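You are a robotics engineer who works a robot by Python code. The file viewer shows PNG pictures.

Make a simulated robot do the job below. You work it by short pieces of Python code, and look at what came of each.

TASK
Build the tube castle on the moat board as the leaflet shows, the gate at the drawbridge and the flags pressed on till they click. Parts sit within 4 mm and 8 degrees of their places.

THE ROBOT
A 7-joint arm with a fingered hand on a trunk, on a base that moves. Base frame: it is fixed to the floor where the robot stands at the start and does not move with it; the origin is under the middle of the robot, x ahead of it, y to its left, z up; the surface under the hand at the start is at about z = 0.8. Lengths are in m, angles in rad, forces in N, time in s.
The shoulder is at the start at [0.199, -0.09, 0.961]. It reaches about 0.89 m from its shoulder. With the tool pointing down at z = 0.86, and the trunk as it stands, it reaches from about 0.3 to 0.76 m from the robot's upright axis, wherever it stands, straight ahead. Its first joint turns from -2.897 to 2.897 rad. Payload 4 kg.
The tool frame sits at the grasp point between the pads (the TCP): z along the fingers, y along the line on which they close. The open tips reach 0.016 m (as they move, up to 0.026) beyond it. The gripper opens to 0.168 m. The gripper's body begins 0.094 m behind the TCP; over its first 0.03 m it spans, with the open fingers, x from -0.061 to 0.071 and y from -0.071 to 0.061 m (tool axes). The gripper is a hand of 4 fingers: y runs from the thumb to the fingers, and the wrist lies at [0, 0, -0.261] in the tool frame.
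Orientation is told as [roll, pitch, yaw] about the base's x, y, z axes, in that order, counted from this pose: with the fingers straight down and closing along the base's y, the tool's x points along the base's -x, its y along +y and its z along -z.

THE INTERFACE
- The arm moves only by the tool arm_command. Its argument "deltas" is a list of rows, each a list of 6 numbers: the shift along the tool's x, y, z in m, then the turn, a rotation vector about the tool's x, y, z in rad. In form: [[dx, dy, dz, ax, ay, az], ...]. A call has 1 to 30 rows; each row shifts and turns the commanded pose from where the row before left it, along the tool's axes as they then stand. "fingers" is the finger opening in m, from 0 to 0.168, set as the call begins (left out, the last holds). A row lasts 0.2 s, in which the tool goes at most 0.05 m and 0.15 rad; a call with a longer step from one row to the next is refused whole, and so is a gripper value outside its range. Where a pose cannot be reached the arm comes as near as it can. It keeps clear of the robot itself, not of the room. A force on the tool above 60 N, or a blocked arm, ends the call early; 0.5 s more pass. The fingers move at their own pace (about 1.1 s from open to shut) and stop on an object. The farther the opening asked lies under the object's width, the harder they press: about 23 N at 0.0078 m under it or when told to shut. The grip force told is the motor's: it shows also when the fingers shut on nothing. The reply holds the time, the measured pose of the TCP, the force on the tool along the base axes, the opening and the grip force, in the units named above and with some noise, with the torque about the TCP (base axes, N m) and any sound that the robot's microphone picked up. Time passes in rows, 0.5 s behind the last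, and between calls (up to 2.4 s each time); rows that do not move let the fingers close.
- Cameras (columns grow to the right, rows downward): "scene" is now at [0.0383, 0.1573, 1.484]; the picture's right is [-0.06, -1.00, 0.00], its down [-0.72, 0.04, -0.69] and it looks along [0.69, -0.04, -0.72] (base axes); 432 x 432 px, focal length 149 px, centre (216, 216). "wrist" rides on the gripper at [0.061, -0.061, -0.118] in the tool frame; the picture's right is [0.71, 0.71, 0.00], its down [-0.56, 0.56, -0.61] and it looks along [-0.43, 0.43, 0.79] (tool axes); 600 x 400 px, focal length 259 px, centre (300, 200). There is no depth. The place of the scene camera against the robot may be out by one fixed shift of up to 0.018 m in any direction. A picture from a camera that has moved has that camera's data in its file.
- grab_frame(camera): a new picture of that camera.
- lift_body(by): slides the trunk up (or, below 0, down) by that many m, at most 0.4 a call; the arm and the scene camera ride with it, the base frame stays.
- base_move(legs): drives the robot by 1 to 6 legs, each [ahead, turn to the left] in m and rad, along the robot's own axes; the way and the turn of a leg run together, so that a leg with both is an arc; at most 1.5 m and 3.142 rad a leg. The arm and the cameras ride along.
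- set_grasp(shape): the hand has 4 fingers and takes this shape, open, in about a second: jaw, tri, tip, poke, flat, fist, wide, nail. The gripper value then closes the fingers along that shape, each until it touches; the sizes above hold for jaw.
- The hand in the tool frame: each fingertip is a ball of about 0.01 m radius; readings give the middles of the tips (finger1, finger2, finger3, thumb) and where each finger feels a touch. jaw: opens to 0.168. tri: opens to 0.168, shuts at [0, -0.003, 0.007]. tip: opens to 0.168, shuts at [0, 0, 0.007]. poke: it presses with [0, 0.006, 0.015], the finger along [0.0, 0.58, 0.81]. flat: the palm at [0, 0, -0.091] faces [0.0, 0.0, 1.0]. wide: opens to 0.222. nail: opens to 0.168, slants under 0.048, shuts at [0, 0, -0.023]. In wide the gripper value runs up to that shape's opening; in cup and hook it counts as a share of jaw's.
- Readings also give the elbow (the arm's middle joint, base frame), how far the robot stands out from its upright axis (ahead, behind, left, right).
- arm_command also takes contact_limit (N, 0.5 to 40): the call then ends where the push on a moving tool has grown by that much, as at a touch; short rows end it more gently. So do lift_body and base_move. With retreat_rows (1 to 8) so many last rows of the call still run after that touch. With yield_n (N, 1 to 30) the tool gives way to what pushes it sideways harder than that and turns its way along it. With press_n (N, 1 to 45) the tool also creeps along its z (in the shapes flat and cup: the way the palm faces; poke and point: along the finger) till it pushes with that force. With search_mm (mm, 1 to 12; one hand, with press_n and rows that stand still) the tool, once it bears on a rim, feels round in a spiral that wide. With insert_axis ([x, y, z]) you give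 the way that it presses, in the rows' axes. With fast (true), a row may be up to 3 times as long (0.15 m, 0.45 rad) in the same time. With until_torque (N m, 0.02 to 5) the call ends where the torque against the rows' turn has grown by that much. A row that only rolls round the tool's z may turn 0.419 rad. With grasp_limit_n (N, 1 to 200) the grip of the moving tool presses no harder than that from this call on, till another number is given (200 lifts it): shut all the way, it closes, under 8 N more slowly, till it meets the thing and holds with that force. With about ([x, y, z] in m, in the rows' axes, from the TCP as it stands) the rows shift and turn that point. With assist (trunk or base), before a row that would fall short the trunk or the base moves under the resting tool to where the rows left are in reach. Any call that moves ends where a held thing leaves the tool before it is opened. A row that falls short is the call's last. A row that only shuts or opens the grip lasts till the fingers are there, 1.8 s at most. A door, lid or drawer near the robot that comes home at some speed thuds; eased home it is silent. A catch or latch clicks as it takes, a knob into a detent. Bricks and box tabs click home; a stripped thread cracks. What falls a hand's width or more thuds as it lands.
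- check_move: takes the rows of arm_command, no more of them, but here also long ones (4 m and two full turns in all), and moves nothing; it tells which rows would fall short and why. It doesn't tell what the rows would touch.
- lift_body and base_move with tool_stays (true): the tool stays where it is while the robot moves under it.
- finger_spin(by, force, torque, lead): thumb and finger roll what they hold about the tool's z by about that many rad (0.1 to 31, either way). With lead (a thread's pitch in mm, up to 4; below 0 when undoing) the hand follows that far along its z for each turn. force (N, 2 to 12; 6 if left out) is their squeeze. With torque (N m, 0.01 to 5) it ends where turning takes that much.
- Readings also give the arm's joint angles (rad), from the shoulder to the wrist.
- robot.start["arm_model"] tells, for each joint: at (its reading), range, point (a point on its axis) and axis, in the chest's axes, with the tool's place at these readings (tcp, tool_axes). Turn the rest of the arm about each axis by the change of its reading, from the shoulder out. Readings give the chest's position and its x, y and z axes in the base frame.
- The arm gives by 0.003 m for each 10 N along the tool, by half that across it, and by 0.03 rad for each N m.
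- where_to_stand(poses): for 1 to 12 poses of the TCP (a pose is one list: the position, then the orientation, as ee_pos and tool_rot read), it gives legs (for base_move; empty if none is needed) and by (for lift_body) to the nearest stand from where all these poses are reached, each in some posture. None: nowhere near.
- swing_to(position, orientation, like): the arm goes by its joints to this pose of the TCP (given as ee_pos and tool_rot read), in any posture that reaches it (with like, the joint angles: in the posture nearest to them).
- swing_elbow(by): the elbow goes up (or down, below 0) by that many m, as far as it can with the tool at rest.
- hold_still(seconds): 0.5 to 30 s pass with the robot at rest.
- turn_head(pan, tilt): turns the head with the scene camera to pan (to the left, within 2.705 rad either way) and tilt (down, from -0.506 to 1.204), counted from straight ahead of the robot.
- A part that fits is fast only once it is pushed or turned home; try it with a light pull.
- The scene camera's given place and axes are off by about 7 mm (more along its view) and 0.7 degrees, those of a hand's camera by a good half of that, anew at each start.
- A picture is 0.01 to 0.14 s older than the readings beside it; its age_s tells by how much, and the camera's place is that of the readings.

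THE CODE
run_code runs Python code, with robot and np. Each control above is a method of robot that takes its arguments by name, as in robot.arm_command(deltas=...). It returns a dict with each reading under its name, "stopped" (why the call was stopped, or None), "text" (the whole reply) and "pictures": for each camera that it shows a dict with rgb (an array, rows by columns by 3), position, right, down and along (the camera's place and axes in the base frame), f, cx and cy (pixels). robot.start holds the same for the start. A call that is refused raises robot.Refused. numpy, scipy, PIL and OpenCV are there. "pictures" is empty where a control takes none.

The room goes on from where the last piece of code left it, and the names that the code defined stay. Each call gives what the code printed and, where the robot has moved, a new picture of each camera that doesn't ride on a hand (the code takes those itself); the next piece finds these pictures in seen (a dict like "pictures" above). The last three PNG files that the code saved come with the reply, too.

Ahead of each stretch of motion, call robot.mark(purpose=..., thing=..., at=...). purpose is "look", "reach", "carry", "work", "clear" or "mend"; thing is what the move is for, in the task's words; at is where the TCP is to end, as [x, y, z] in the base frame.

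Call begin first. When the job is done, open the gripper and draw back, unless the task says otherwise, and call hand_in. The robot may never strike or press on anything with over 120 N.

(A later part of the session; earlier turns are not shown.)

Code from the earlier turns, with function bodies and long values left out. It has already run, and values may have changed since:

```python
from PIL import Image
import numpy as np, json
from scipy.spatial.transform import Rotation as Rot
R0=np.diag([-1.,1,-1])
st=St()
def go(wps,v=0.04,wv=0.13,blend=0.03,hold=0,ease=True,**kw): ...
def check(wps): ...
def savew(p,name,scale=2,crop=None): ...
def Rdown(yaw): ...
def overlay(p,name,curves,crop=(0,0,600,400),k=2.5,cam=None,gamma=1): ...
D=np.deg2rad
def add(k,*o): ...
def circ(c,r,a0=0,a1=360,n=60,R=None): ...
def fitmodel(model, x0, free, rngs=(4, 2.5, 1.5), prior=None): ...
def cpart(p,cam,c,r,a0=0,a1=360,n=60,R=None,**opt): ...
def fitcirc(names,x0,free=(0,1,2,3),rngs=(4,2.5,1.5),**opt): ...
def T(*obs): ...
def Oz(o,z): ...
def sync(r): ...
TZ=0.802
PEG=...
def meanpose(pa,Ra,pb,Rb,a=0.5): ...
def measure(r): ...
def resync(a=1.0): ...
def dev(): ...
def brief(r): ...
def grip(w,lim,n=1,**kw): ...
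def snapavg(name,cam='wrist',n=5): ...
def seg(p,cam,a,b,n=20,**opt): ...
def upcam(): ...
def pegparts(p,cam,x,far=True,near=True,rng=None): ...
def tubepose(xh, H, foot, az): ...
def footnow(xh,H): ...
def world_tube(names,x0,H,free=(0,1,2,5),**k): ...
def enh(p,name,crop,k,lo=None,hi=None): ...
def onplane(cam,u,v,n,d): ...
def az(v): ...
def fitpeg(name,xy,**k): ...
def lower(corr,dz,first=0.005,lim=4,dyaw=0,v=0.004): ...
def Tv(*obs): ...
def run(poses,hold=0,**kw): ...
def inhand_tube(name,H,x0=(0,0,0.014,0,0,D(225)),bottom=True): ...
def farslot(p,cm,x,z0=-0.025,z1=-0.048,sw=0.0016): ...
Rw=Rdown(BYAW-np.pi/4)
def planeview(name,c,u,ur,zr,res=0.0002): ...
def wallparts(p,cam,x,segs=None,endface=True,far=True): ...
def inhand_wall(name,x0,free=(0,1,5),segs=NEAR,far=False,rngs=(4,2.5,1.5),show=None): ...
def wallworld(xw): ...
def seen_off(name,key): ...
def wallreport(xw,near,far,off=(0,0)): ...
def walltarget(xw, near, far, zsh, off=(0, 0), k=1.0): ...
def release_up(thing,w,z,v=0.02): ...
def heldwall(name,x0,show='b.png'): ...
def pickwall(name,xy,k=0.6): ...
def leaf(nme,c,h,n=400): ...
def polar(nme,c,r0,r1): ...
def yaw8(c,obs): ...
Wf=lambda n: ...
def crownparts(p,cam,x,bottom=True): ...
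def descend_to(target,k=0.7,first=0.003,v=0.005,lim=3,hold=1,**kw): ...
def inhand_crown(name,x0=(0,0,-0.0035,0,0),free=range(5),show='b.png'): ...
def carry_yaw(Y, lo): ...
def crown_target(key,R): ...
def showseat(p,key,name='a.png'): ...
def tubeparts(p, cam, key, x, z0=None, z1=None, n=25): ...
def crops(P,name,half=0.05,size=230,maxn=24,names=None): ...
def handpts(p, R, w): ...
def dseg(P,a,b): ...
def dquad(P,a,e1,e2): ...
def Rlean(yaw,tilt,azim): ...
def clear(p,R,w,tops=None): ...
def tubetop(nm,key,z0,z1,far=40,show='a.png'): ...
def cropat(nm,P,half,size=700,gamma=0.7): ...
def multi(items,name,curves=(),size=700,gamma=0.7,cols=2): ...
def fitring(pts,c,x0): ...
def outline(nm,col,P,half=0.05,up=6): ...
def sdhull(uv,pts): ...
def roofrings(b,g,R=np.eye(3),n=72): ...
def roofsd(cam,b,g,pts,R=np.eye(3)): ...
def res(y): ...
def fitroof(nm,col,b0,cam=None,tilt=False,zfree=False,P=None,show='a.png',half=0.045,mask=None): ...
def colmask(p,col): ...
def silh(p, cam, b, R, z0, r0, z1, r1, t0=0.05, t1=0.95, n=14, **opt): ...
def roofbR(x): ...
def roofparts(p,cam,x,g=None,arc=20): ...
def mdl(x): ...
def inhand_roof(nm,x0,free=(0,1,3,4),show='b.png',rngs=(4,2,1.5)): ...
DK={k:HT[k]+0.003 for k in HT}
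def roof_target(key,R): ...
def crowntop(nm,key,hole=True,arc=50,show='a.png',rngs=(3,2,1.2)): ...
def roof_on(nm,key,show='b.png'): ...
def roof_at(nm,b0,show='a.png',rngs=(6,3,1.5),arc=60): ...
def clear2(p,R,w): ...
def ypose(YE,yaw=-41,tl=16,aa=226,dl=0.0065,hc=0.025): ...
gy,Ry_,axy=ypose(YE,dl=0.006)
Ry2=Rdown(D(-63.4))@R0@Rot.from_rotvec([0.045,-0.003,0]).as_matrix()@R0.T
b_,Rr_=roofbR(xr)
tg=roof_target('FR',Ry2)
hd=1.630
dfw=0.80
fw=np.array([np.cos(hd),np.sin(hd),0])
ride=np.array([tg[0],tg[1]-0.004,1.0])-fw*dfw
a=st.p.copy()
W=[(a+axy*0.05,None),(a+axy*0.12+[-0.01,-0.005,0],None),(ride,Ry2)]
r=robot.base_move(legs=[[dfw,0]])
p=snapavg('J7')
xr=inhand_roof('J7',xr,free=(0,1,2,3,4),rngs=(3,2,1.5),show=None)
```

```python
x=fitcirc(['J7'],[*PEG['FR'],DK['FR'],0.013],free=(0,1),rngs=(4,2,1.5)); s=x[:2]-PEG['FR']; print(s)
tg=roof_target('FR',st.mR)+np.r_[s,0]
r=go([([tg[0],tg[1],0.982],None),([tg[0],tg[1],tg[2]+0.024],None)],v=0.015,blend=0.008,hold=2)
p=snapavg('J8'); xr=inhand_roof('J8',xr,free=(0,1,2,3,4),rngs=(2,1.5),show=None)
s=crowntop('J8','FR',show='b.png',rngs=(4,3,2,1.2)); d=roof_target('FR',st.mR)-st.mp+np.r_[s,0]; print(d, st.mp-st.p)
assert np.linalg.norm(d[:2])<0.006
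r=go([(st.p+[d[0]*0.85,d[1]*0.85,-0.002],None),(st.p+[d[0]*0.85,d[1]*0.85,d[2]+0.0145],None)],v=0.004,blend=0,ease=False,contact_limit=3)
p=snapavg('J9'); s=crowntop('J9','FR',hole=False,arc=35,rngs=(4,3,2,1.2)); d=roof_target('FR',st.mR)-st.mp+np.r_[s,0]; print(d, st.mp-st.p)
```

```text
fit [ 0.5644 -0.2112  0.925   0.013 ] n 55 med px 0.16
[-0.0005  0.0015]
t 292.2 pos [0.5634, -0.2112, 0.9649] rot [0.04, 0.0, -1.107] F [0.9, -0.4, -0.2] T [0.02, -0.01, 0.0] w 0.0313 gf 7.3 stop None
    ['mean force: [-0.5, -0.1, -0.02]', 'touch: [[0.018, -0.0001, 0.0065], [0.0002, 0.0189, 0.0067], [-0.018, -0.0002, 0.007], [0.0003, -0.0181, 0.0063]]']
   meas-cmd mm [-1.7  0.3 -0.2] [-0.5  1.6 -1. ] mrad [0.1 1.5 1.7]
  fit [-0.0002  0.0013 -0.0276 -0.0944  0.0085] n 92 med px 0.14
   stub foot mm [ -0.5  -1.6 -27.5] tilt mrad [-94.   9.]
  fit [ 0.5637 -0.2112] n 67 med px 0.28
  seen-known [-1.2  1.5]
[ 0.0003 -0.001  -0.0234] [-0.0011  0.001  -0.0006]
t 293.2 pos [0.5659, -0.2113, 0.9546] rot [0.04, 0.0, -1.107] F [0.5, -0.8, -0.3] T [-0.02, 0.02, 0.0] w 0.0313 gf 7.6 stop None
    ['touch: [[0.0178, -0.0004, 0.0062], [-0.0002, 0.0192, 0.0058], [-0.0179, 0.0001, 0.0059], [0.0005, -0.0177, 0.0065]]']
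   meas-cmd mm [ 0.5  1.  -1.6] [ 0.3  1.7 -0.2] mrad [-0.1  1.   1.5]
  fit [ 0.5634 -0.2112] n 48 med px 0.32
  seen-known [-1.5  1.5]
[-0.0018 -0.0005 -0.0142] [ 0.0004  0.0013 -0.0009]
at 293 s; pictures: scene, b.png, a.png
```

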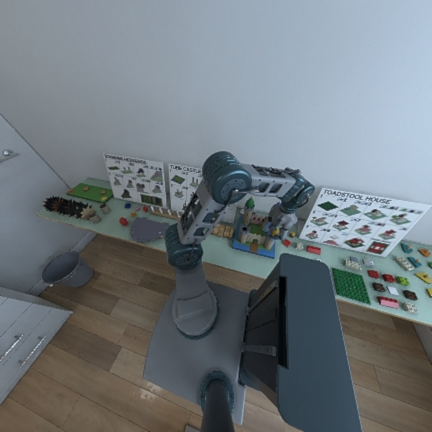

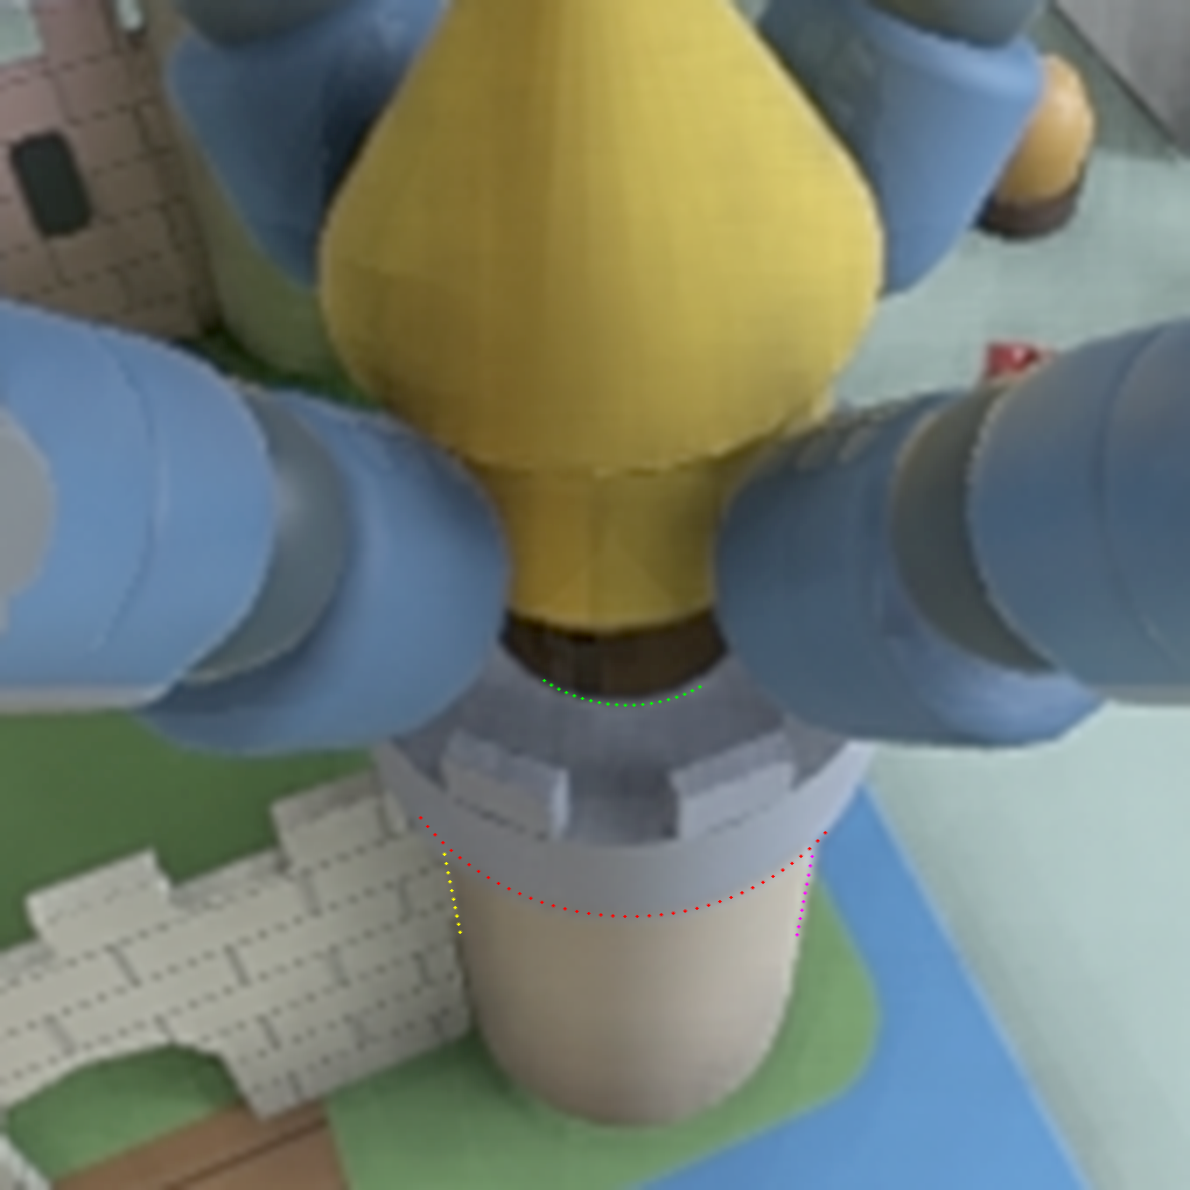

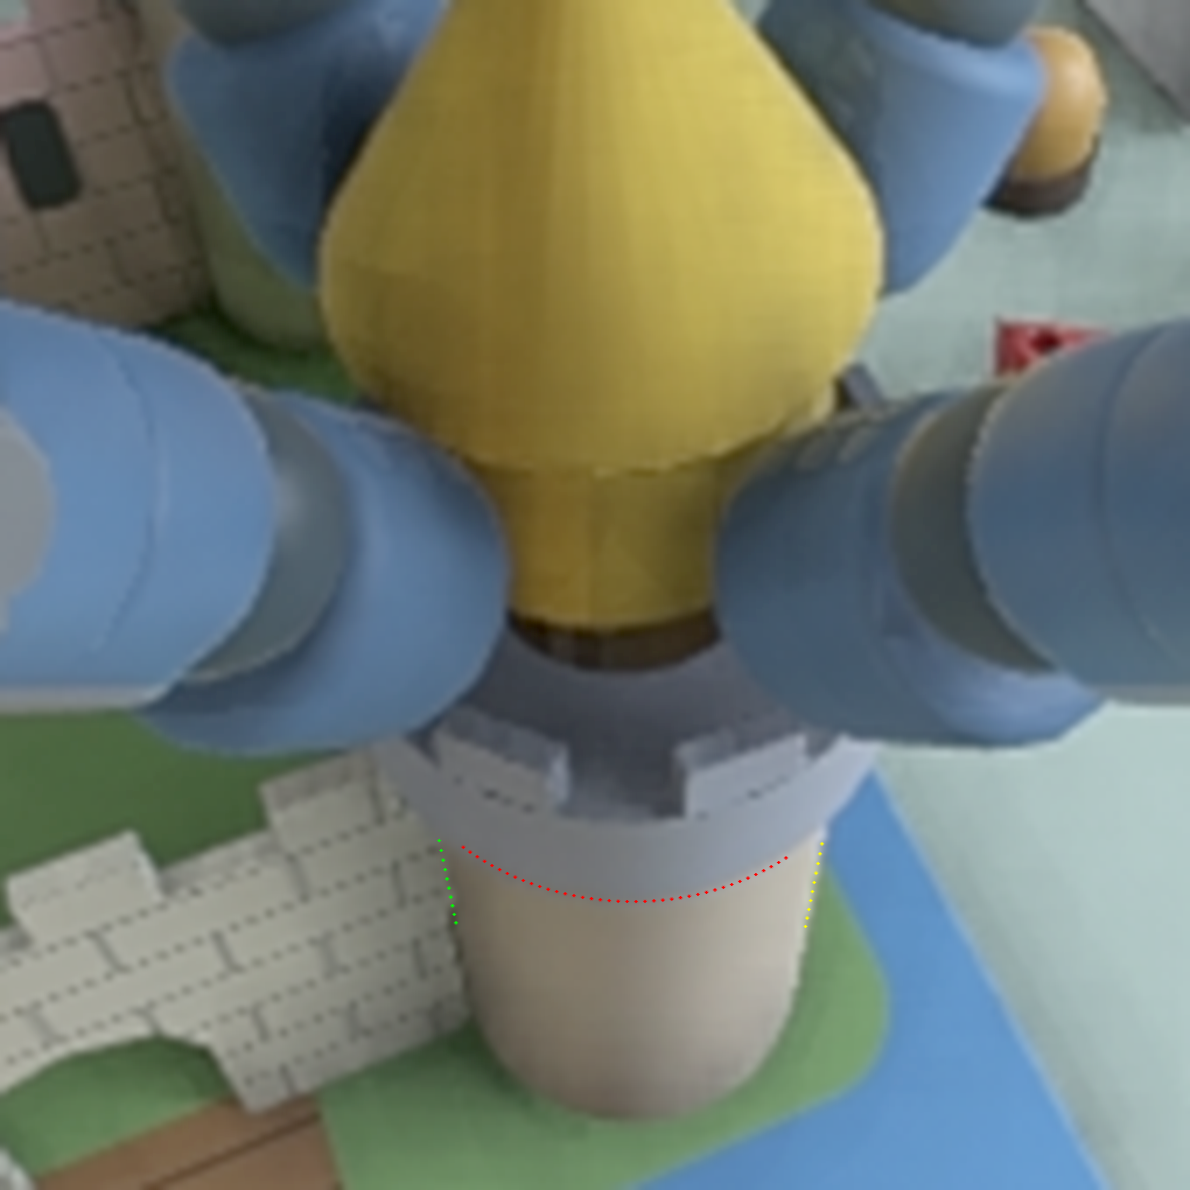

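```python
r=go([(st.p+[-0.0013,-0.0006,-0.001],None),(st.p+[-0.0013,-0.0006,-0.0095],None)],v=0.003,blend=0,ease=False,contact_limit=2.5)
p=snapavg('K1'); xr2=inhand_roof('K1',xr,free=(0,1,2,3,4),rngs=(3,2,1.5)); dz=(st.mp-roof_target('FR',st.mR)); print(dz)
s=crowntop('K1','FR',hole=False,arc=35,rngs=(4,3,2,1.2),show=None); print(dz[:2]-s)
```

```text
t 294.6 pos [0.5627, -0.213, 0.9514] rot [0.04, -0.002, -1.107] F [0.1, 0.1, -0.1] T [0.03, 0.0, -0.01] w 0.0317 gf 7.3 stop stopped in row 4: the force on the tool changed by as much as was asked; the commanded pose now lies on the row's line, as far along as the tool got
    ['touch: [[0.0184, 0.0002, 0.0078], [0.0003, 0.019, 0.0066], [-0.0181, -0.0006, 0.0061], [0.0, -0.0179, 0.0072]]', "stopped in row 4: the force on the tool changed by as much as was asked; the commanded pose now lies on the row's line, as far along as the tool got"]
   meas-cmd mm [-1.4 -0.1  0.8] [ 0.  -0.5 -0.8] mrad [-1.4  1.   0.9]
  fit [-0.0001  0.0015 -0.0277 -0.0919  0.0054] n 91 med px 0.13
   stub foot mm [ -0.3  -1.3 -27.5] tilt mrad [-92.   5.]
[-0.0021 -0.0003  0.0095]
  fit [ 0.5634 -0.2122] n 45 med px 0.12
  seen-known [-1.5  0.5]
[-0.0006 -0.0009]
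at 295 s; pictures: scene, b.png
```

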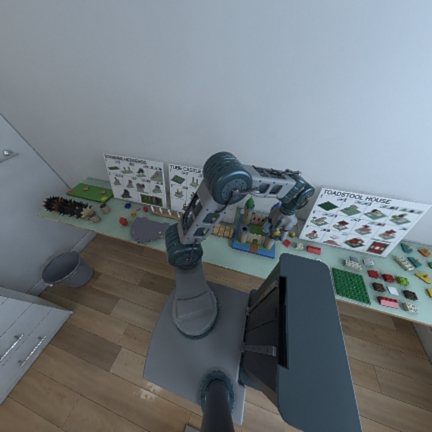

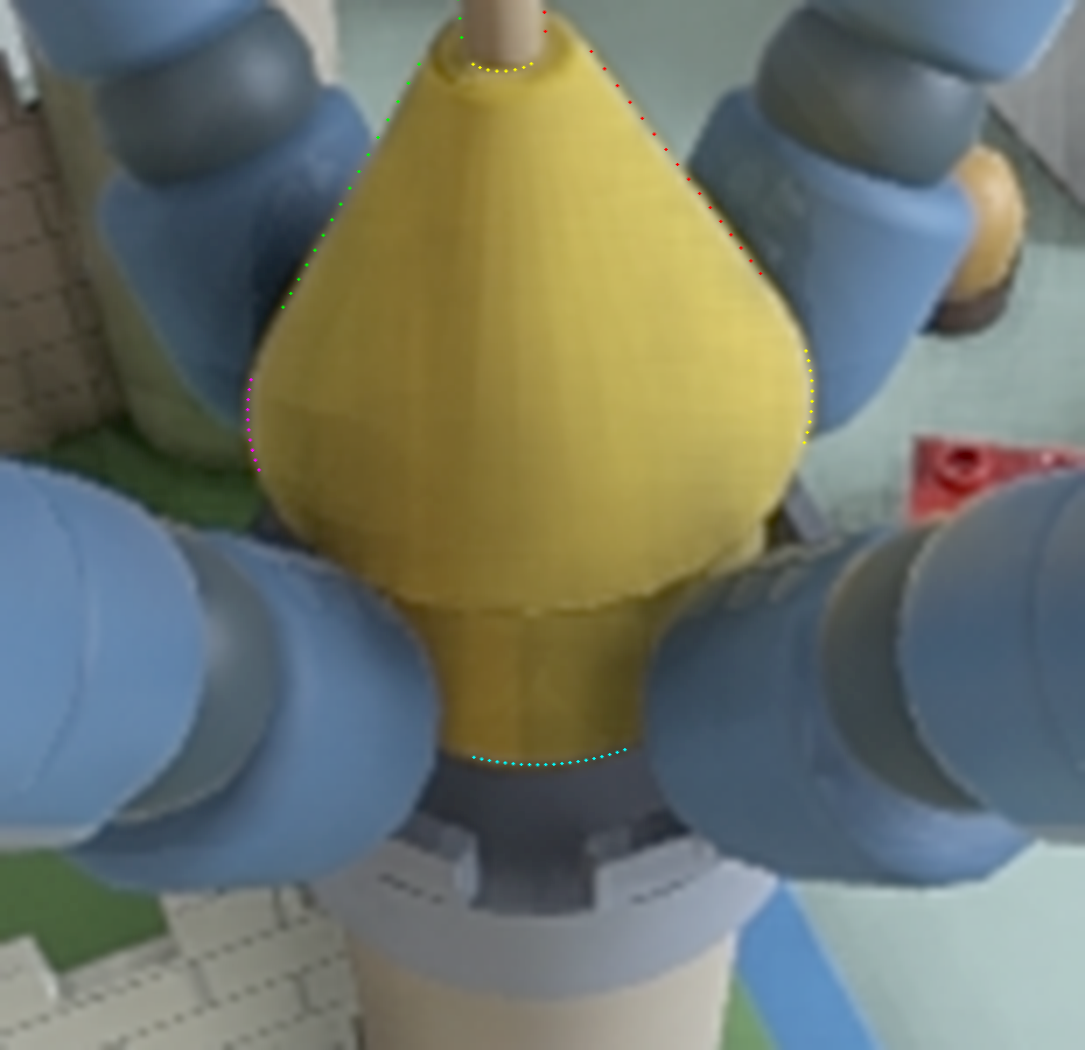

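```python
robot.mark(purpose='clear',thing='yellow roof',at=[0.563,-0.212,1.02])
r=go([(st.p+[0.0008,0.0007,-0.0008],None)],v=0.004,blend=0,ease=False,contact_limit=2.5)
print(r['text'].split('touch')[1][:130])
r=run([],hold=3,fingers=0.058)
p=snapavg('K2'); xy=roof_on('K2','FR')
```

```text
t 295.7 pos [0.5639, -0.2131, 0.9507] rot [0.04, -0.002, -1.107] F [-0.2, 0.1, 0.5] T [0.0, 0.04, -0.02] w 0.0321 gf 7.7 stop stopped in row 1: the force on the tool changed by as much as was asked; the commanded pose now lies on the row's line, as far along as the tool got
    ['touch: [[0.018, -0.0002, 0.0068], [-0.0003, 0.0185, 0.0054], [-0.0185, 0.0004, 0.0063], [0.0, -0.018, 0.0078]]', "stopped in row 1: the force on the tool changed by as much as was asked; the commanded pose now lies on the row's line, as far along as the tool got"]
   meas-cmd mm [-0.6 -0.6  0.6] [0.5 1.7 0.2] mrad [-1.2  1.1  1.2]
: [[0.018, -0.0002, 0.0068], [-0.0003, 0.0185, 0.0054], [-0.0185, 0.0004, 0.0063], [0.0, -0.018, 0.0078]]
joint angles: [1.031, 1.
t 297.6 pos [0.5639, -0.2132, 0.9505] rot [0.043, -0.001, -1.108] F [-0.6, -0.8, -0.1] T [0.01, 0.01, -0.01] w 0.0583 gf 0.1 stop None
    ['mean force: [-0.06, 0.07, 0.15]']
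   meas-cmd mm [-0.6 -0.7  0.4] [ 0.4  1.6 -0.1] mrad [ 0.1 -0.3  0.7]
  fit [ 0.5636 -0.2115  0.9151 -0.0011 -0.0012] n 85 med px 0.11
   foot - place mm [-1.2  1.2  1.5] tilt [-1. -1.]
at 298 s; pictures: scene, b.png
```

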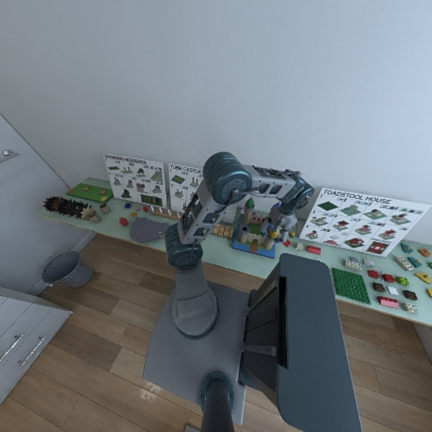

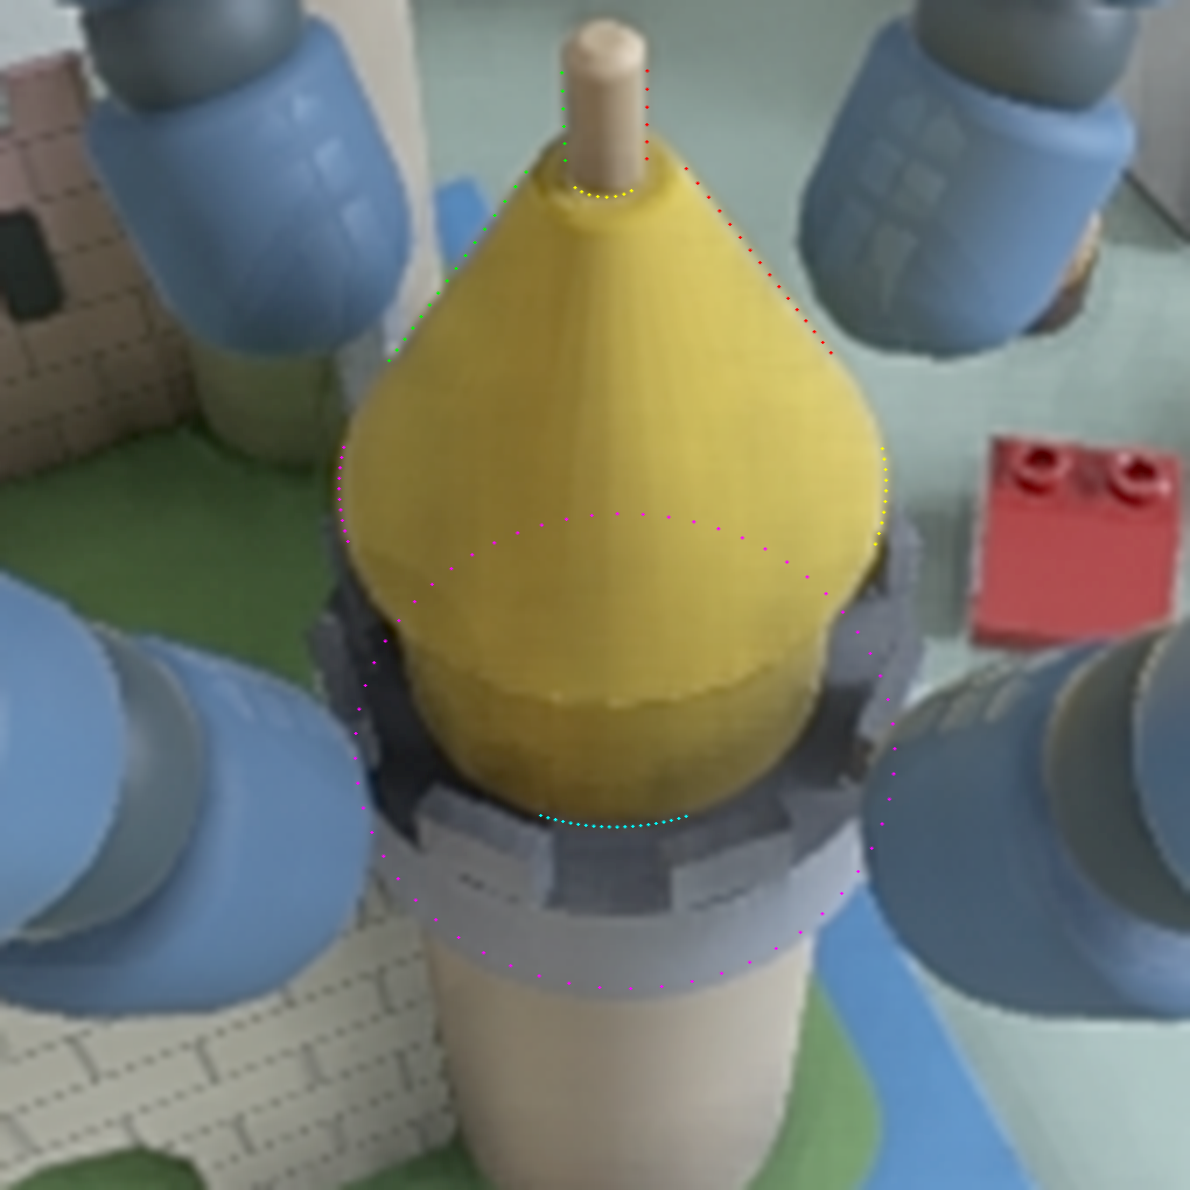

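```python
RED=np.array([0.4311,0.6251,TZ]); Rq=Rdown(D(-18.4))
a=st.p.copy()
W=[(a+[0,0,0.078],None),([0.50,-0.08,1.03],Rw),([0.47,0.35,1.01],Rq),([RED[0],RED[1],0.965],Rq),([RED[0],RED[1],0.905],Rq)]
check(W+[([RED[0],RED[1],0.835],Rq)])
crops(RED+[0,0,0.04],'a.png',half=0.12,size=260,maxn=12)
q=snapavg('S11','scene',n=8)
Image.fromarray(q['rgb']).crop((60,140,200,260)).resize((1260,1080),Image.LANCZOS).save('b.png')
```

```text
every row is in reach
fingertips at the last pose, as now bent (base frame): [[0.393, 0.637, 0.828], [0.442, 0.662, 0.828], [0.467, 0.613, 0.828], [0.417, 0.588, 0.828]]
at 298 s; pictures: scene, a.png, b.png
```

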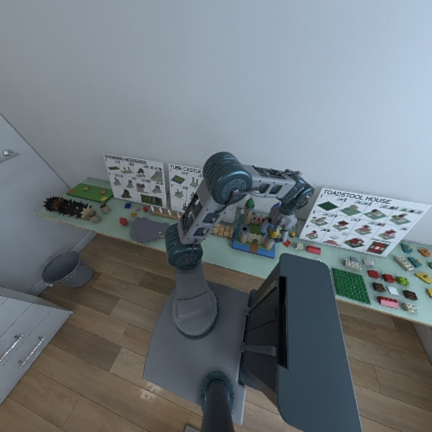

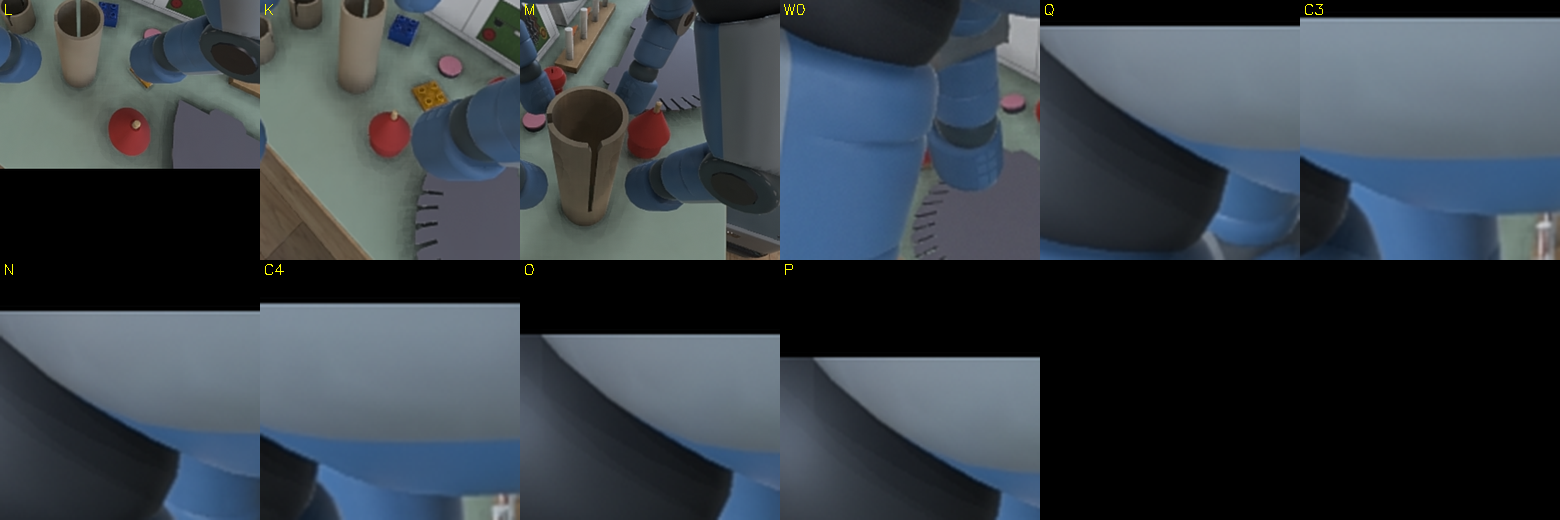

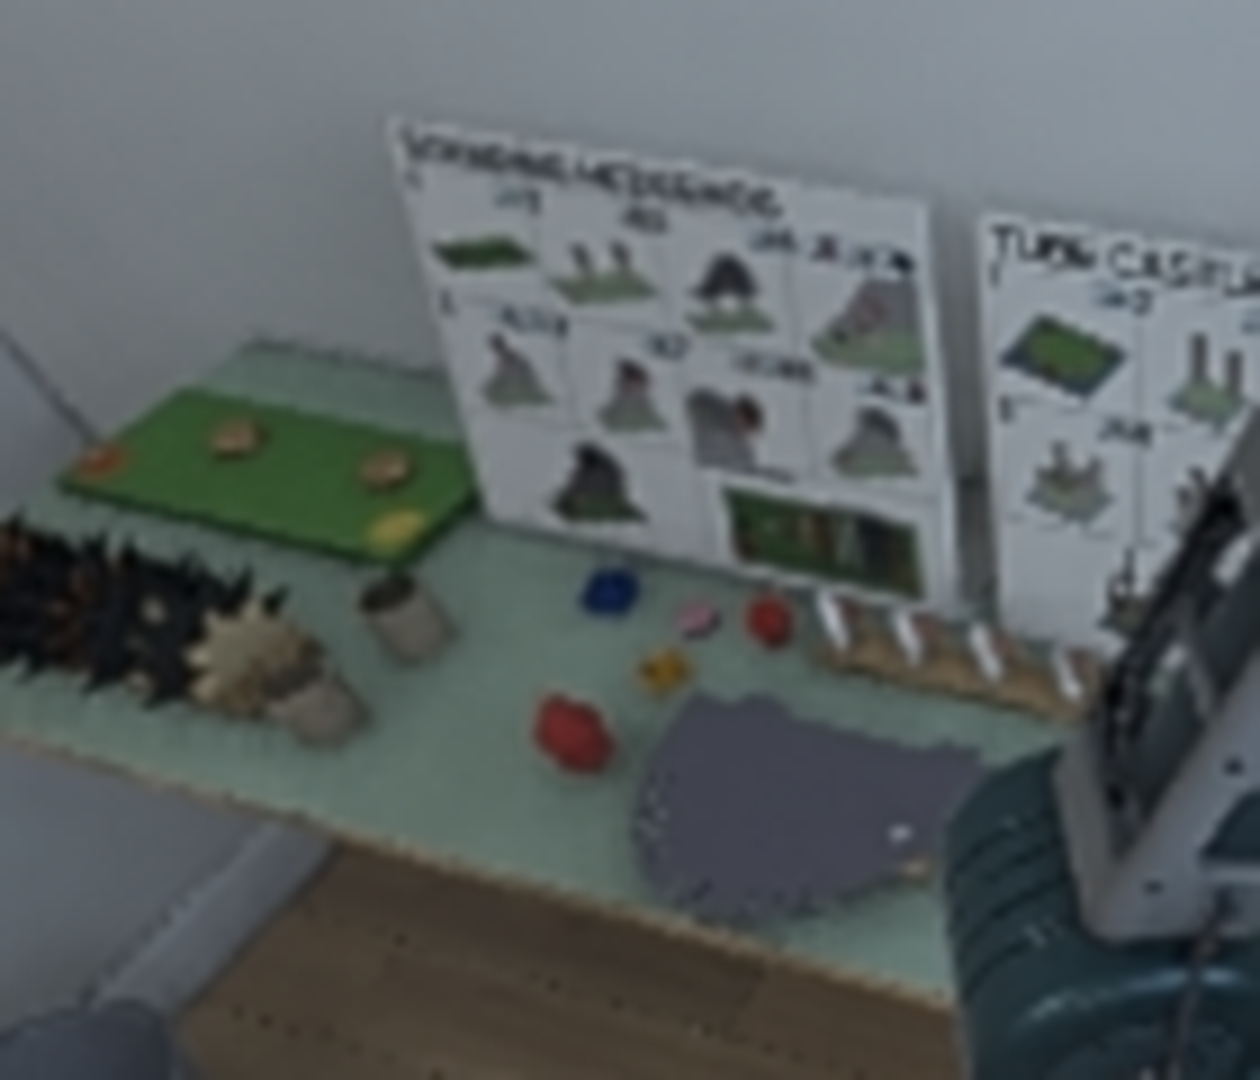

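```python
robot.mark(purpose='reach',thing='red roof',at=[0.431,0.625,0.835])
W=[(a+[0,0,0.078],None),([0.50,-0.08,1.03],Rw),([0.47,0.35,1.01],Rw),([RED[0],RED[1],0.965],Rw),([RED[0],RED[1],0.895],Rw)]
r=go(W,v=0.046,blend=0.03,hold=2)
p=snapavg('L2'); savew(p,'c.png',2.5)
b=roof_at('L2',RED); print(b-st.mp, b-RED)
```

```text
t 302.7 pos [0.4286, 0.6259, 0.8927] rot [-0.002, 0.002, -0.713] F [-0.4, 0.2, 0.4] T [0.02, 0.04, 0.01] w 0.0579 gf 0.0 stop None
    ['mean force: [0.2, 0.13, -0.79]']
   meas-cmd mm [-2.5  0.8 -2.3] [-3.   1.4 -1.9] mrad [-0.4  1.7  1.5]
  fit [0.432  0.6257 0.802  0.     0.    ] n 92 med px 0.14
[ 0.0036 -0.0005 -0.0909] [0.0009 0.0006 0.    ]
at 303 s; pictures: scene, c.png, a.png
```

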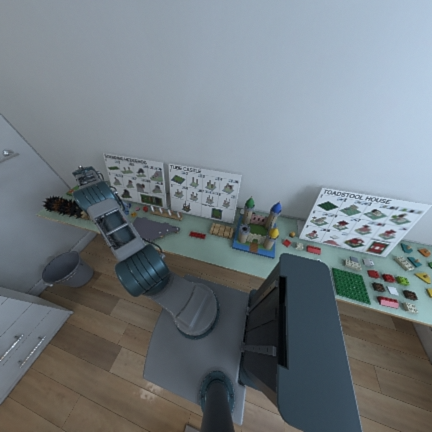

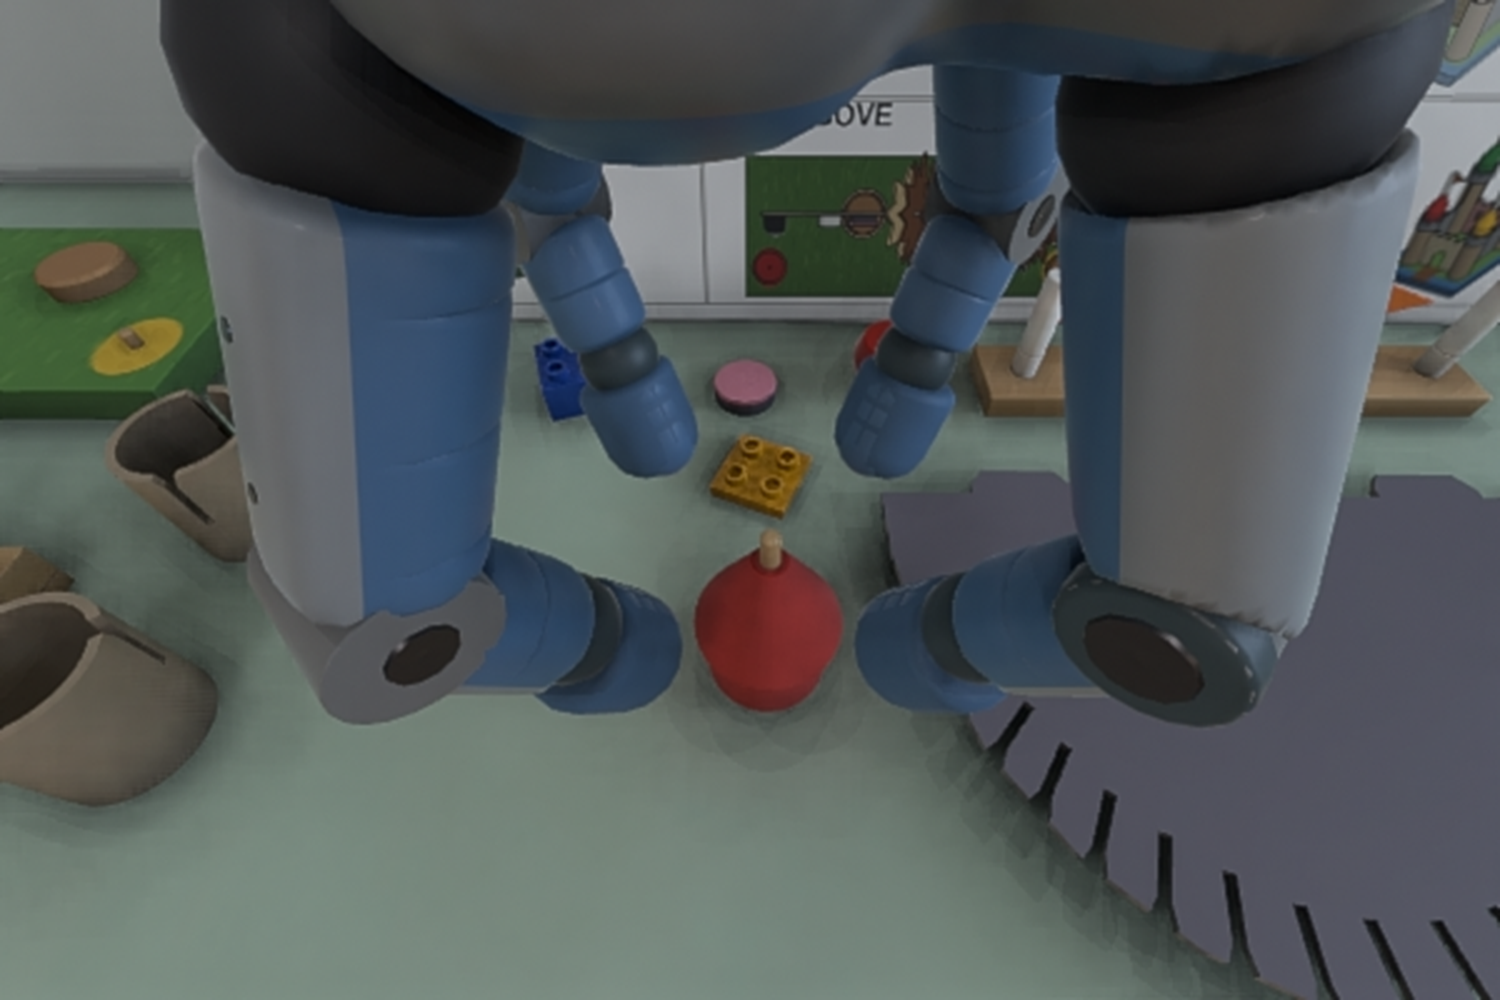

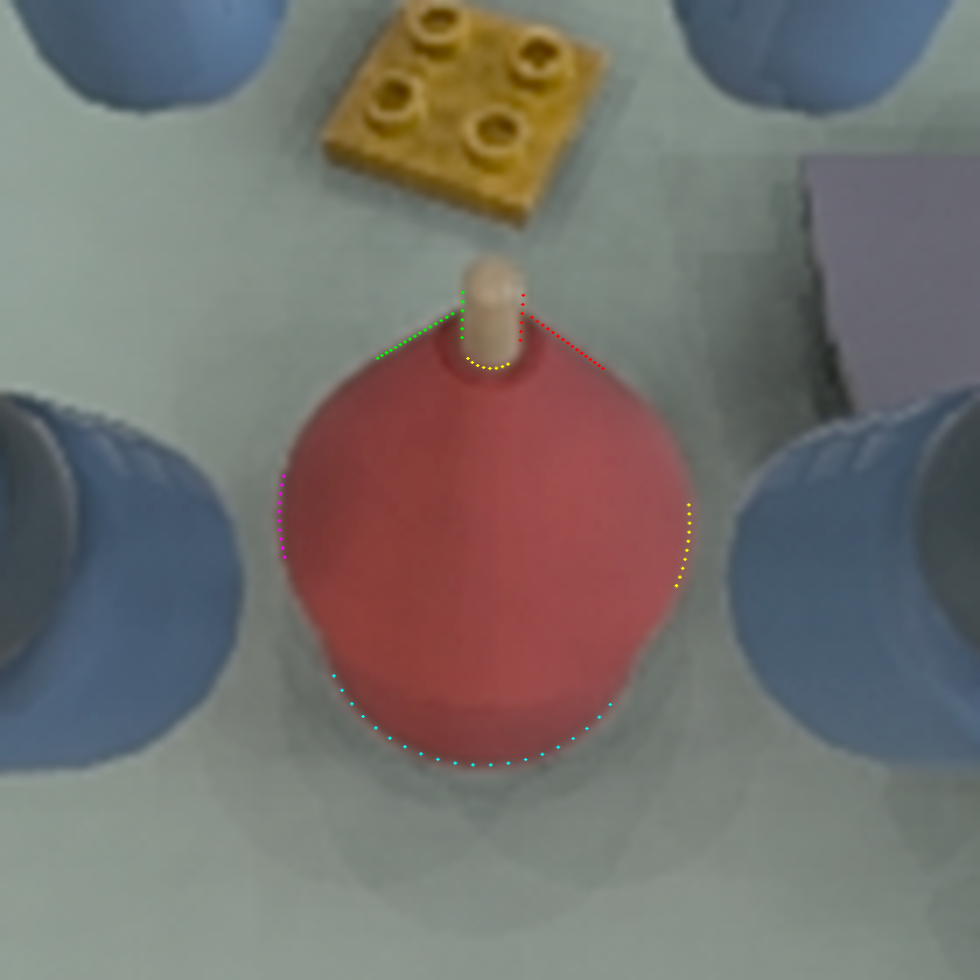

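```python
r=descend_to([b[0],b[1],0.837],k=0.75,first=0.01,v=0.01,lim=3)
p=snapavg('L3'); b2=roof_at('L3',b,show=None,rngs=(4,2,1.5)); d=b2-st.mp; print(d)
assert not r['stopped']
if np.linalg.norm(d[:2])>0.0017: r=run([(st.p+[0.8*d[0],0.8*d[1],0],st.R)],hold=0)
r=grip(0.0,7.5)
p=snapavg('L4'); xr=inhand_roof('L4',[0.0007,0.001,-0.0317,0,0],free=(0,1,2,3,4),rngs=(4,3,2,1.5)); savew(p,'c.png',2.5)
```

```text
t 305.3 pos [0.4324, 0.6255, 0.8409] rot [-0.002, 0.002, -0.713] F [0.1, -0.6, 0.7] T [-0.02, 0.0, -0.01] w 0.0579 gf 0.1 stop None
   meas-cmd mm [-1.6  0.6  1.8] [-1.7  1.   1.2] mrad [-0.4  1.3  1.4]
  fit [0.4312 0.6254 0.802  0.     0.    ] n 92 med px 0.25
[-0.0012 -0.0003 -0.0386]
t 306.6 pos [0.4322, 0.6255, 0.8411] rot [-0.002, 0.002, -0.713] F [-0.1, -0.1, -0.1] T [0.0, 0.01, 0.02] w 0.0372 gf 7.9 stop None
    ['mean force: [-0.08, 0.08, 0.05]', 'touch: [[0.0197, 0.0005, 0.0053], [-0.0014, 0.019, 0.0042], [-0.0191, -0.0004, 0.0034], [0.0003, -0.0194, 0.0037]]']
   meas-cmd mm [-1.8  0.6  2. ] [-1.9  1.   1.4] mrad [-0.3  1.3  1.5]
    tips [[0.0261, -0.0003, 0.0064], [0.0004, 0.0268, 0.0064], [-0.026, 0.0003, 0.0055], [-0.0005, -0.0256, 0.0062]]
  fit [-0.0013 -0.001  -0.0336 -0.0888  0.0444] n 90 med px 0.16
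   stub foot mm [ -2.6  -3.7 -33.5] tilt mrad [-89.  44.]
at 307 s; pictures: scene, b.png, c.png
```

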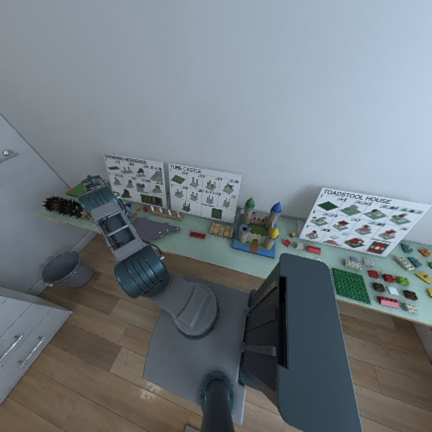

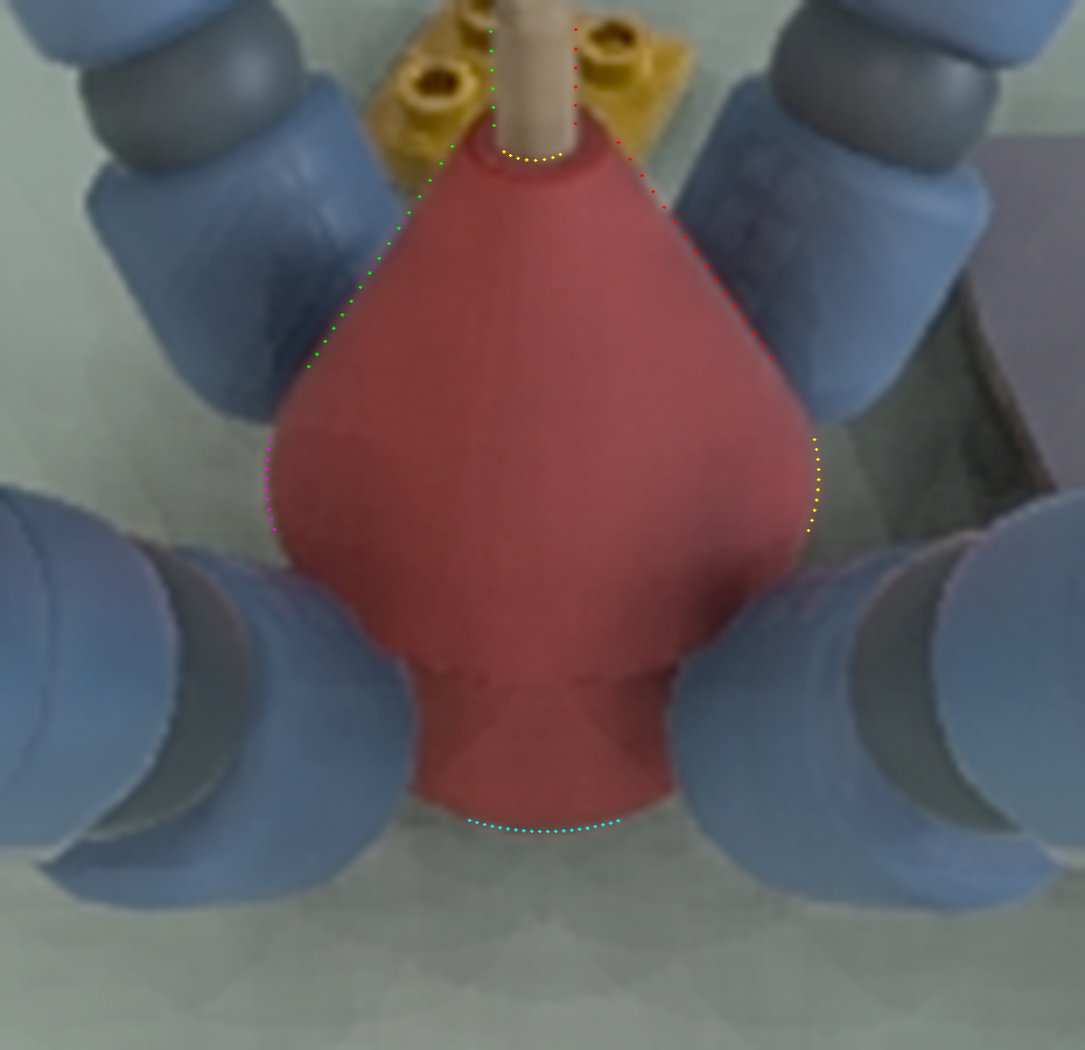

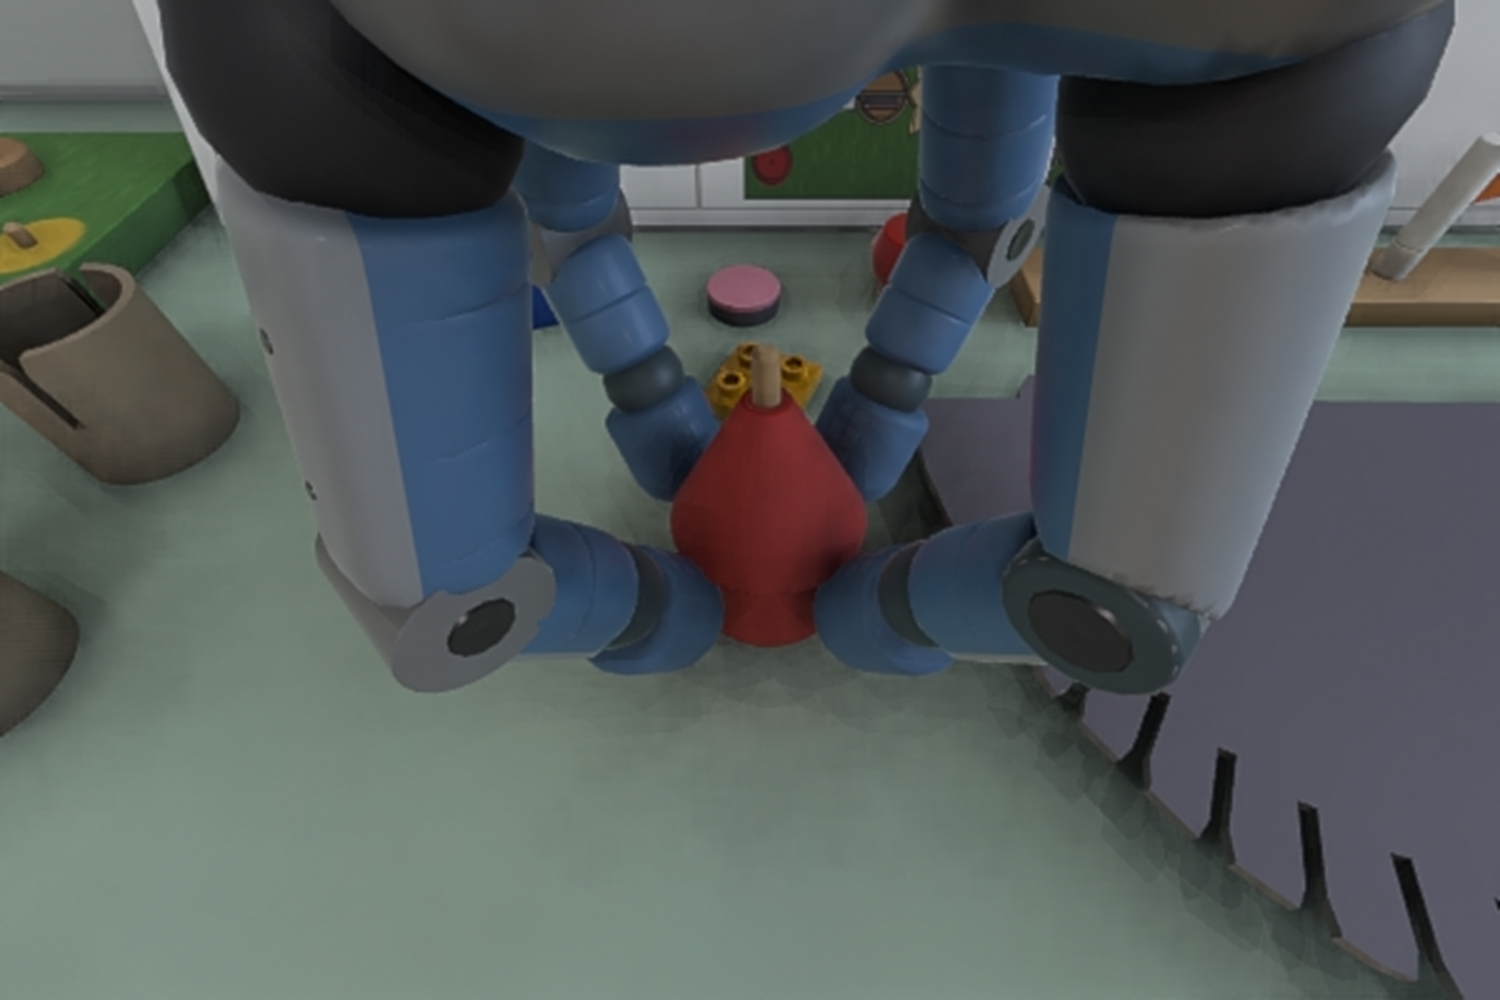

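```python
def comp(yaw,xr,k): return Rdown(D(yaw))@R0@Rot.from_rotvec([-k*xr[3],-k*xr[4],0]).as_matrix()@R0.T
Rq=comp(-18.4,xr,0.5); b_,Rr_=roofbR(xr); print('axis',Rq@R0@Rr_@[0,0,1])
tg=roof_target('FL',Rq); print(tg)
robot.mark(purpose='carry',thing='red roof',at=tg.round(4).tolist())
a=st.p.copy()
r=go([(a+[0,0,0.08],None),([0.47,0.40,0.97],None),([0.53,0.0,1.005],Rq),([tg[0],tg[1],1.0],Rq),([tg[0],tg[1],tg[2]+0.030],Rq)],v=0.046,blend=0.025,hold=3)
p=snapavg('L5'); savew(p,'c.png',2.5)
xr=inhand_roof('L5',xr,free=(0,1,2,3,4),rngs=(6,4,3,2,1.5))
s=crowntop('L5','FL',rngs=(4,3,2,1.2)); d=roof_target('FL',st.mR)-st.mp+np.r_[s,0]; print(d, st.mp-st.p)
```

```text
axis [0.035  0.0351 0.9988]
[ 0.5578 -0.0762  0.9473]
t 311.5 pos [0.5585, -0.0757, 0.9807] rot [0.04, -0.023, -0.323] F [-0.3, -0.1, 0.4] T [0.01, 0.03, -0.03] w 0.0374 gf 7.5 stop None
    ['mean force: [0.05, -0.23, -0.15]', 'touch: [[0.018, 0.0008, 0.0045], [-0.0016, 0.0194, 0.0038], [-0.0189, -0.0018, 0.0046], [0.0004, -0.0189, 0.0042]]']
   meas-cmd mm [0.7 0.5 3.4] [ 0.8 -1.2  3.5] mrad [-3.8 -0.1 -1.3]
  fit [ 0.      0.0007 -0.0314 -0.0073  0.0049] n 90 med px 0.19
   stub foot mm [ -0.1   0.5 -31.4] tilt mrad [-7.  5.]
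  fit [ 0.5549 -0.0766] n 78 med px 0.33
  seen-known [-0.4  1.1]
[-0.0048 -0.0016 -0.0358] [ 0.0008 -0.0003  0.0034]
at 312 s; pictures: scene, c.png, b.png, a.png
```

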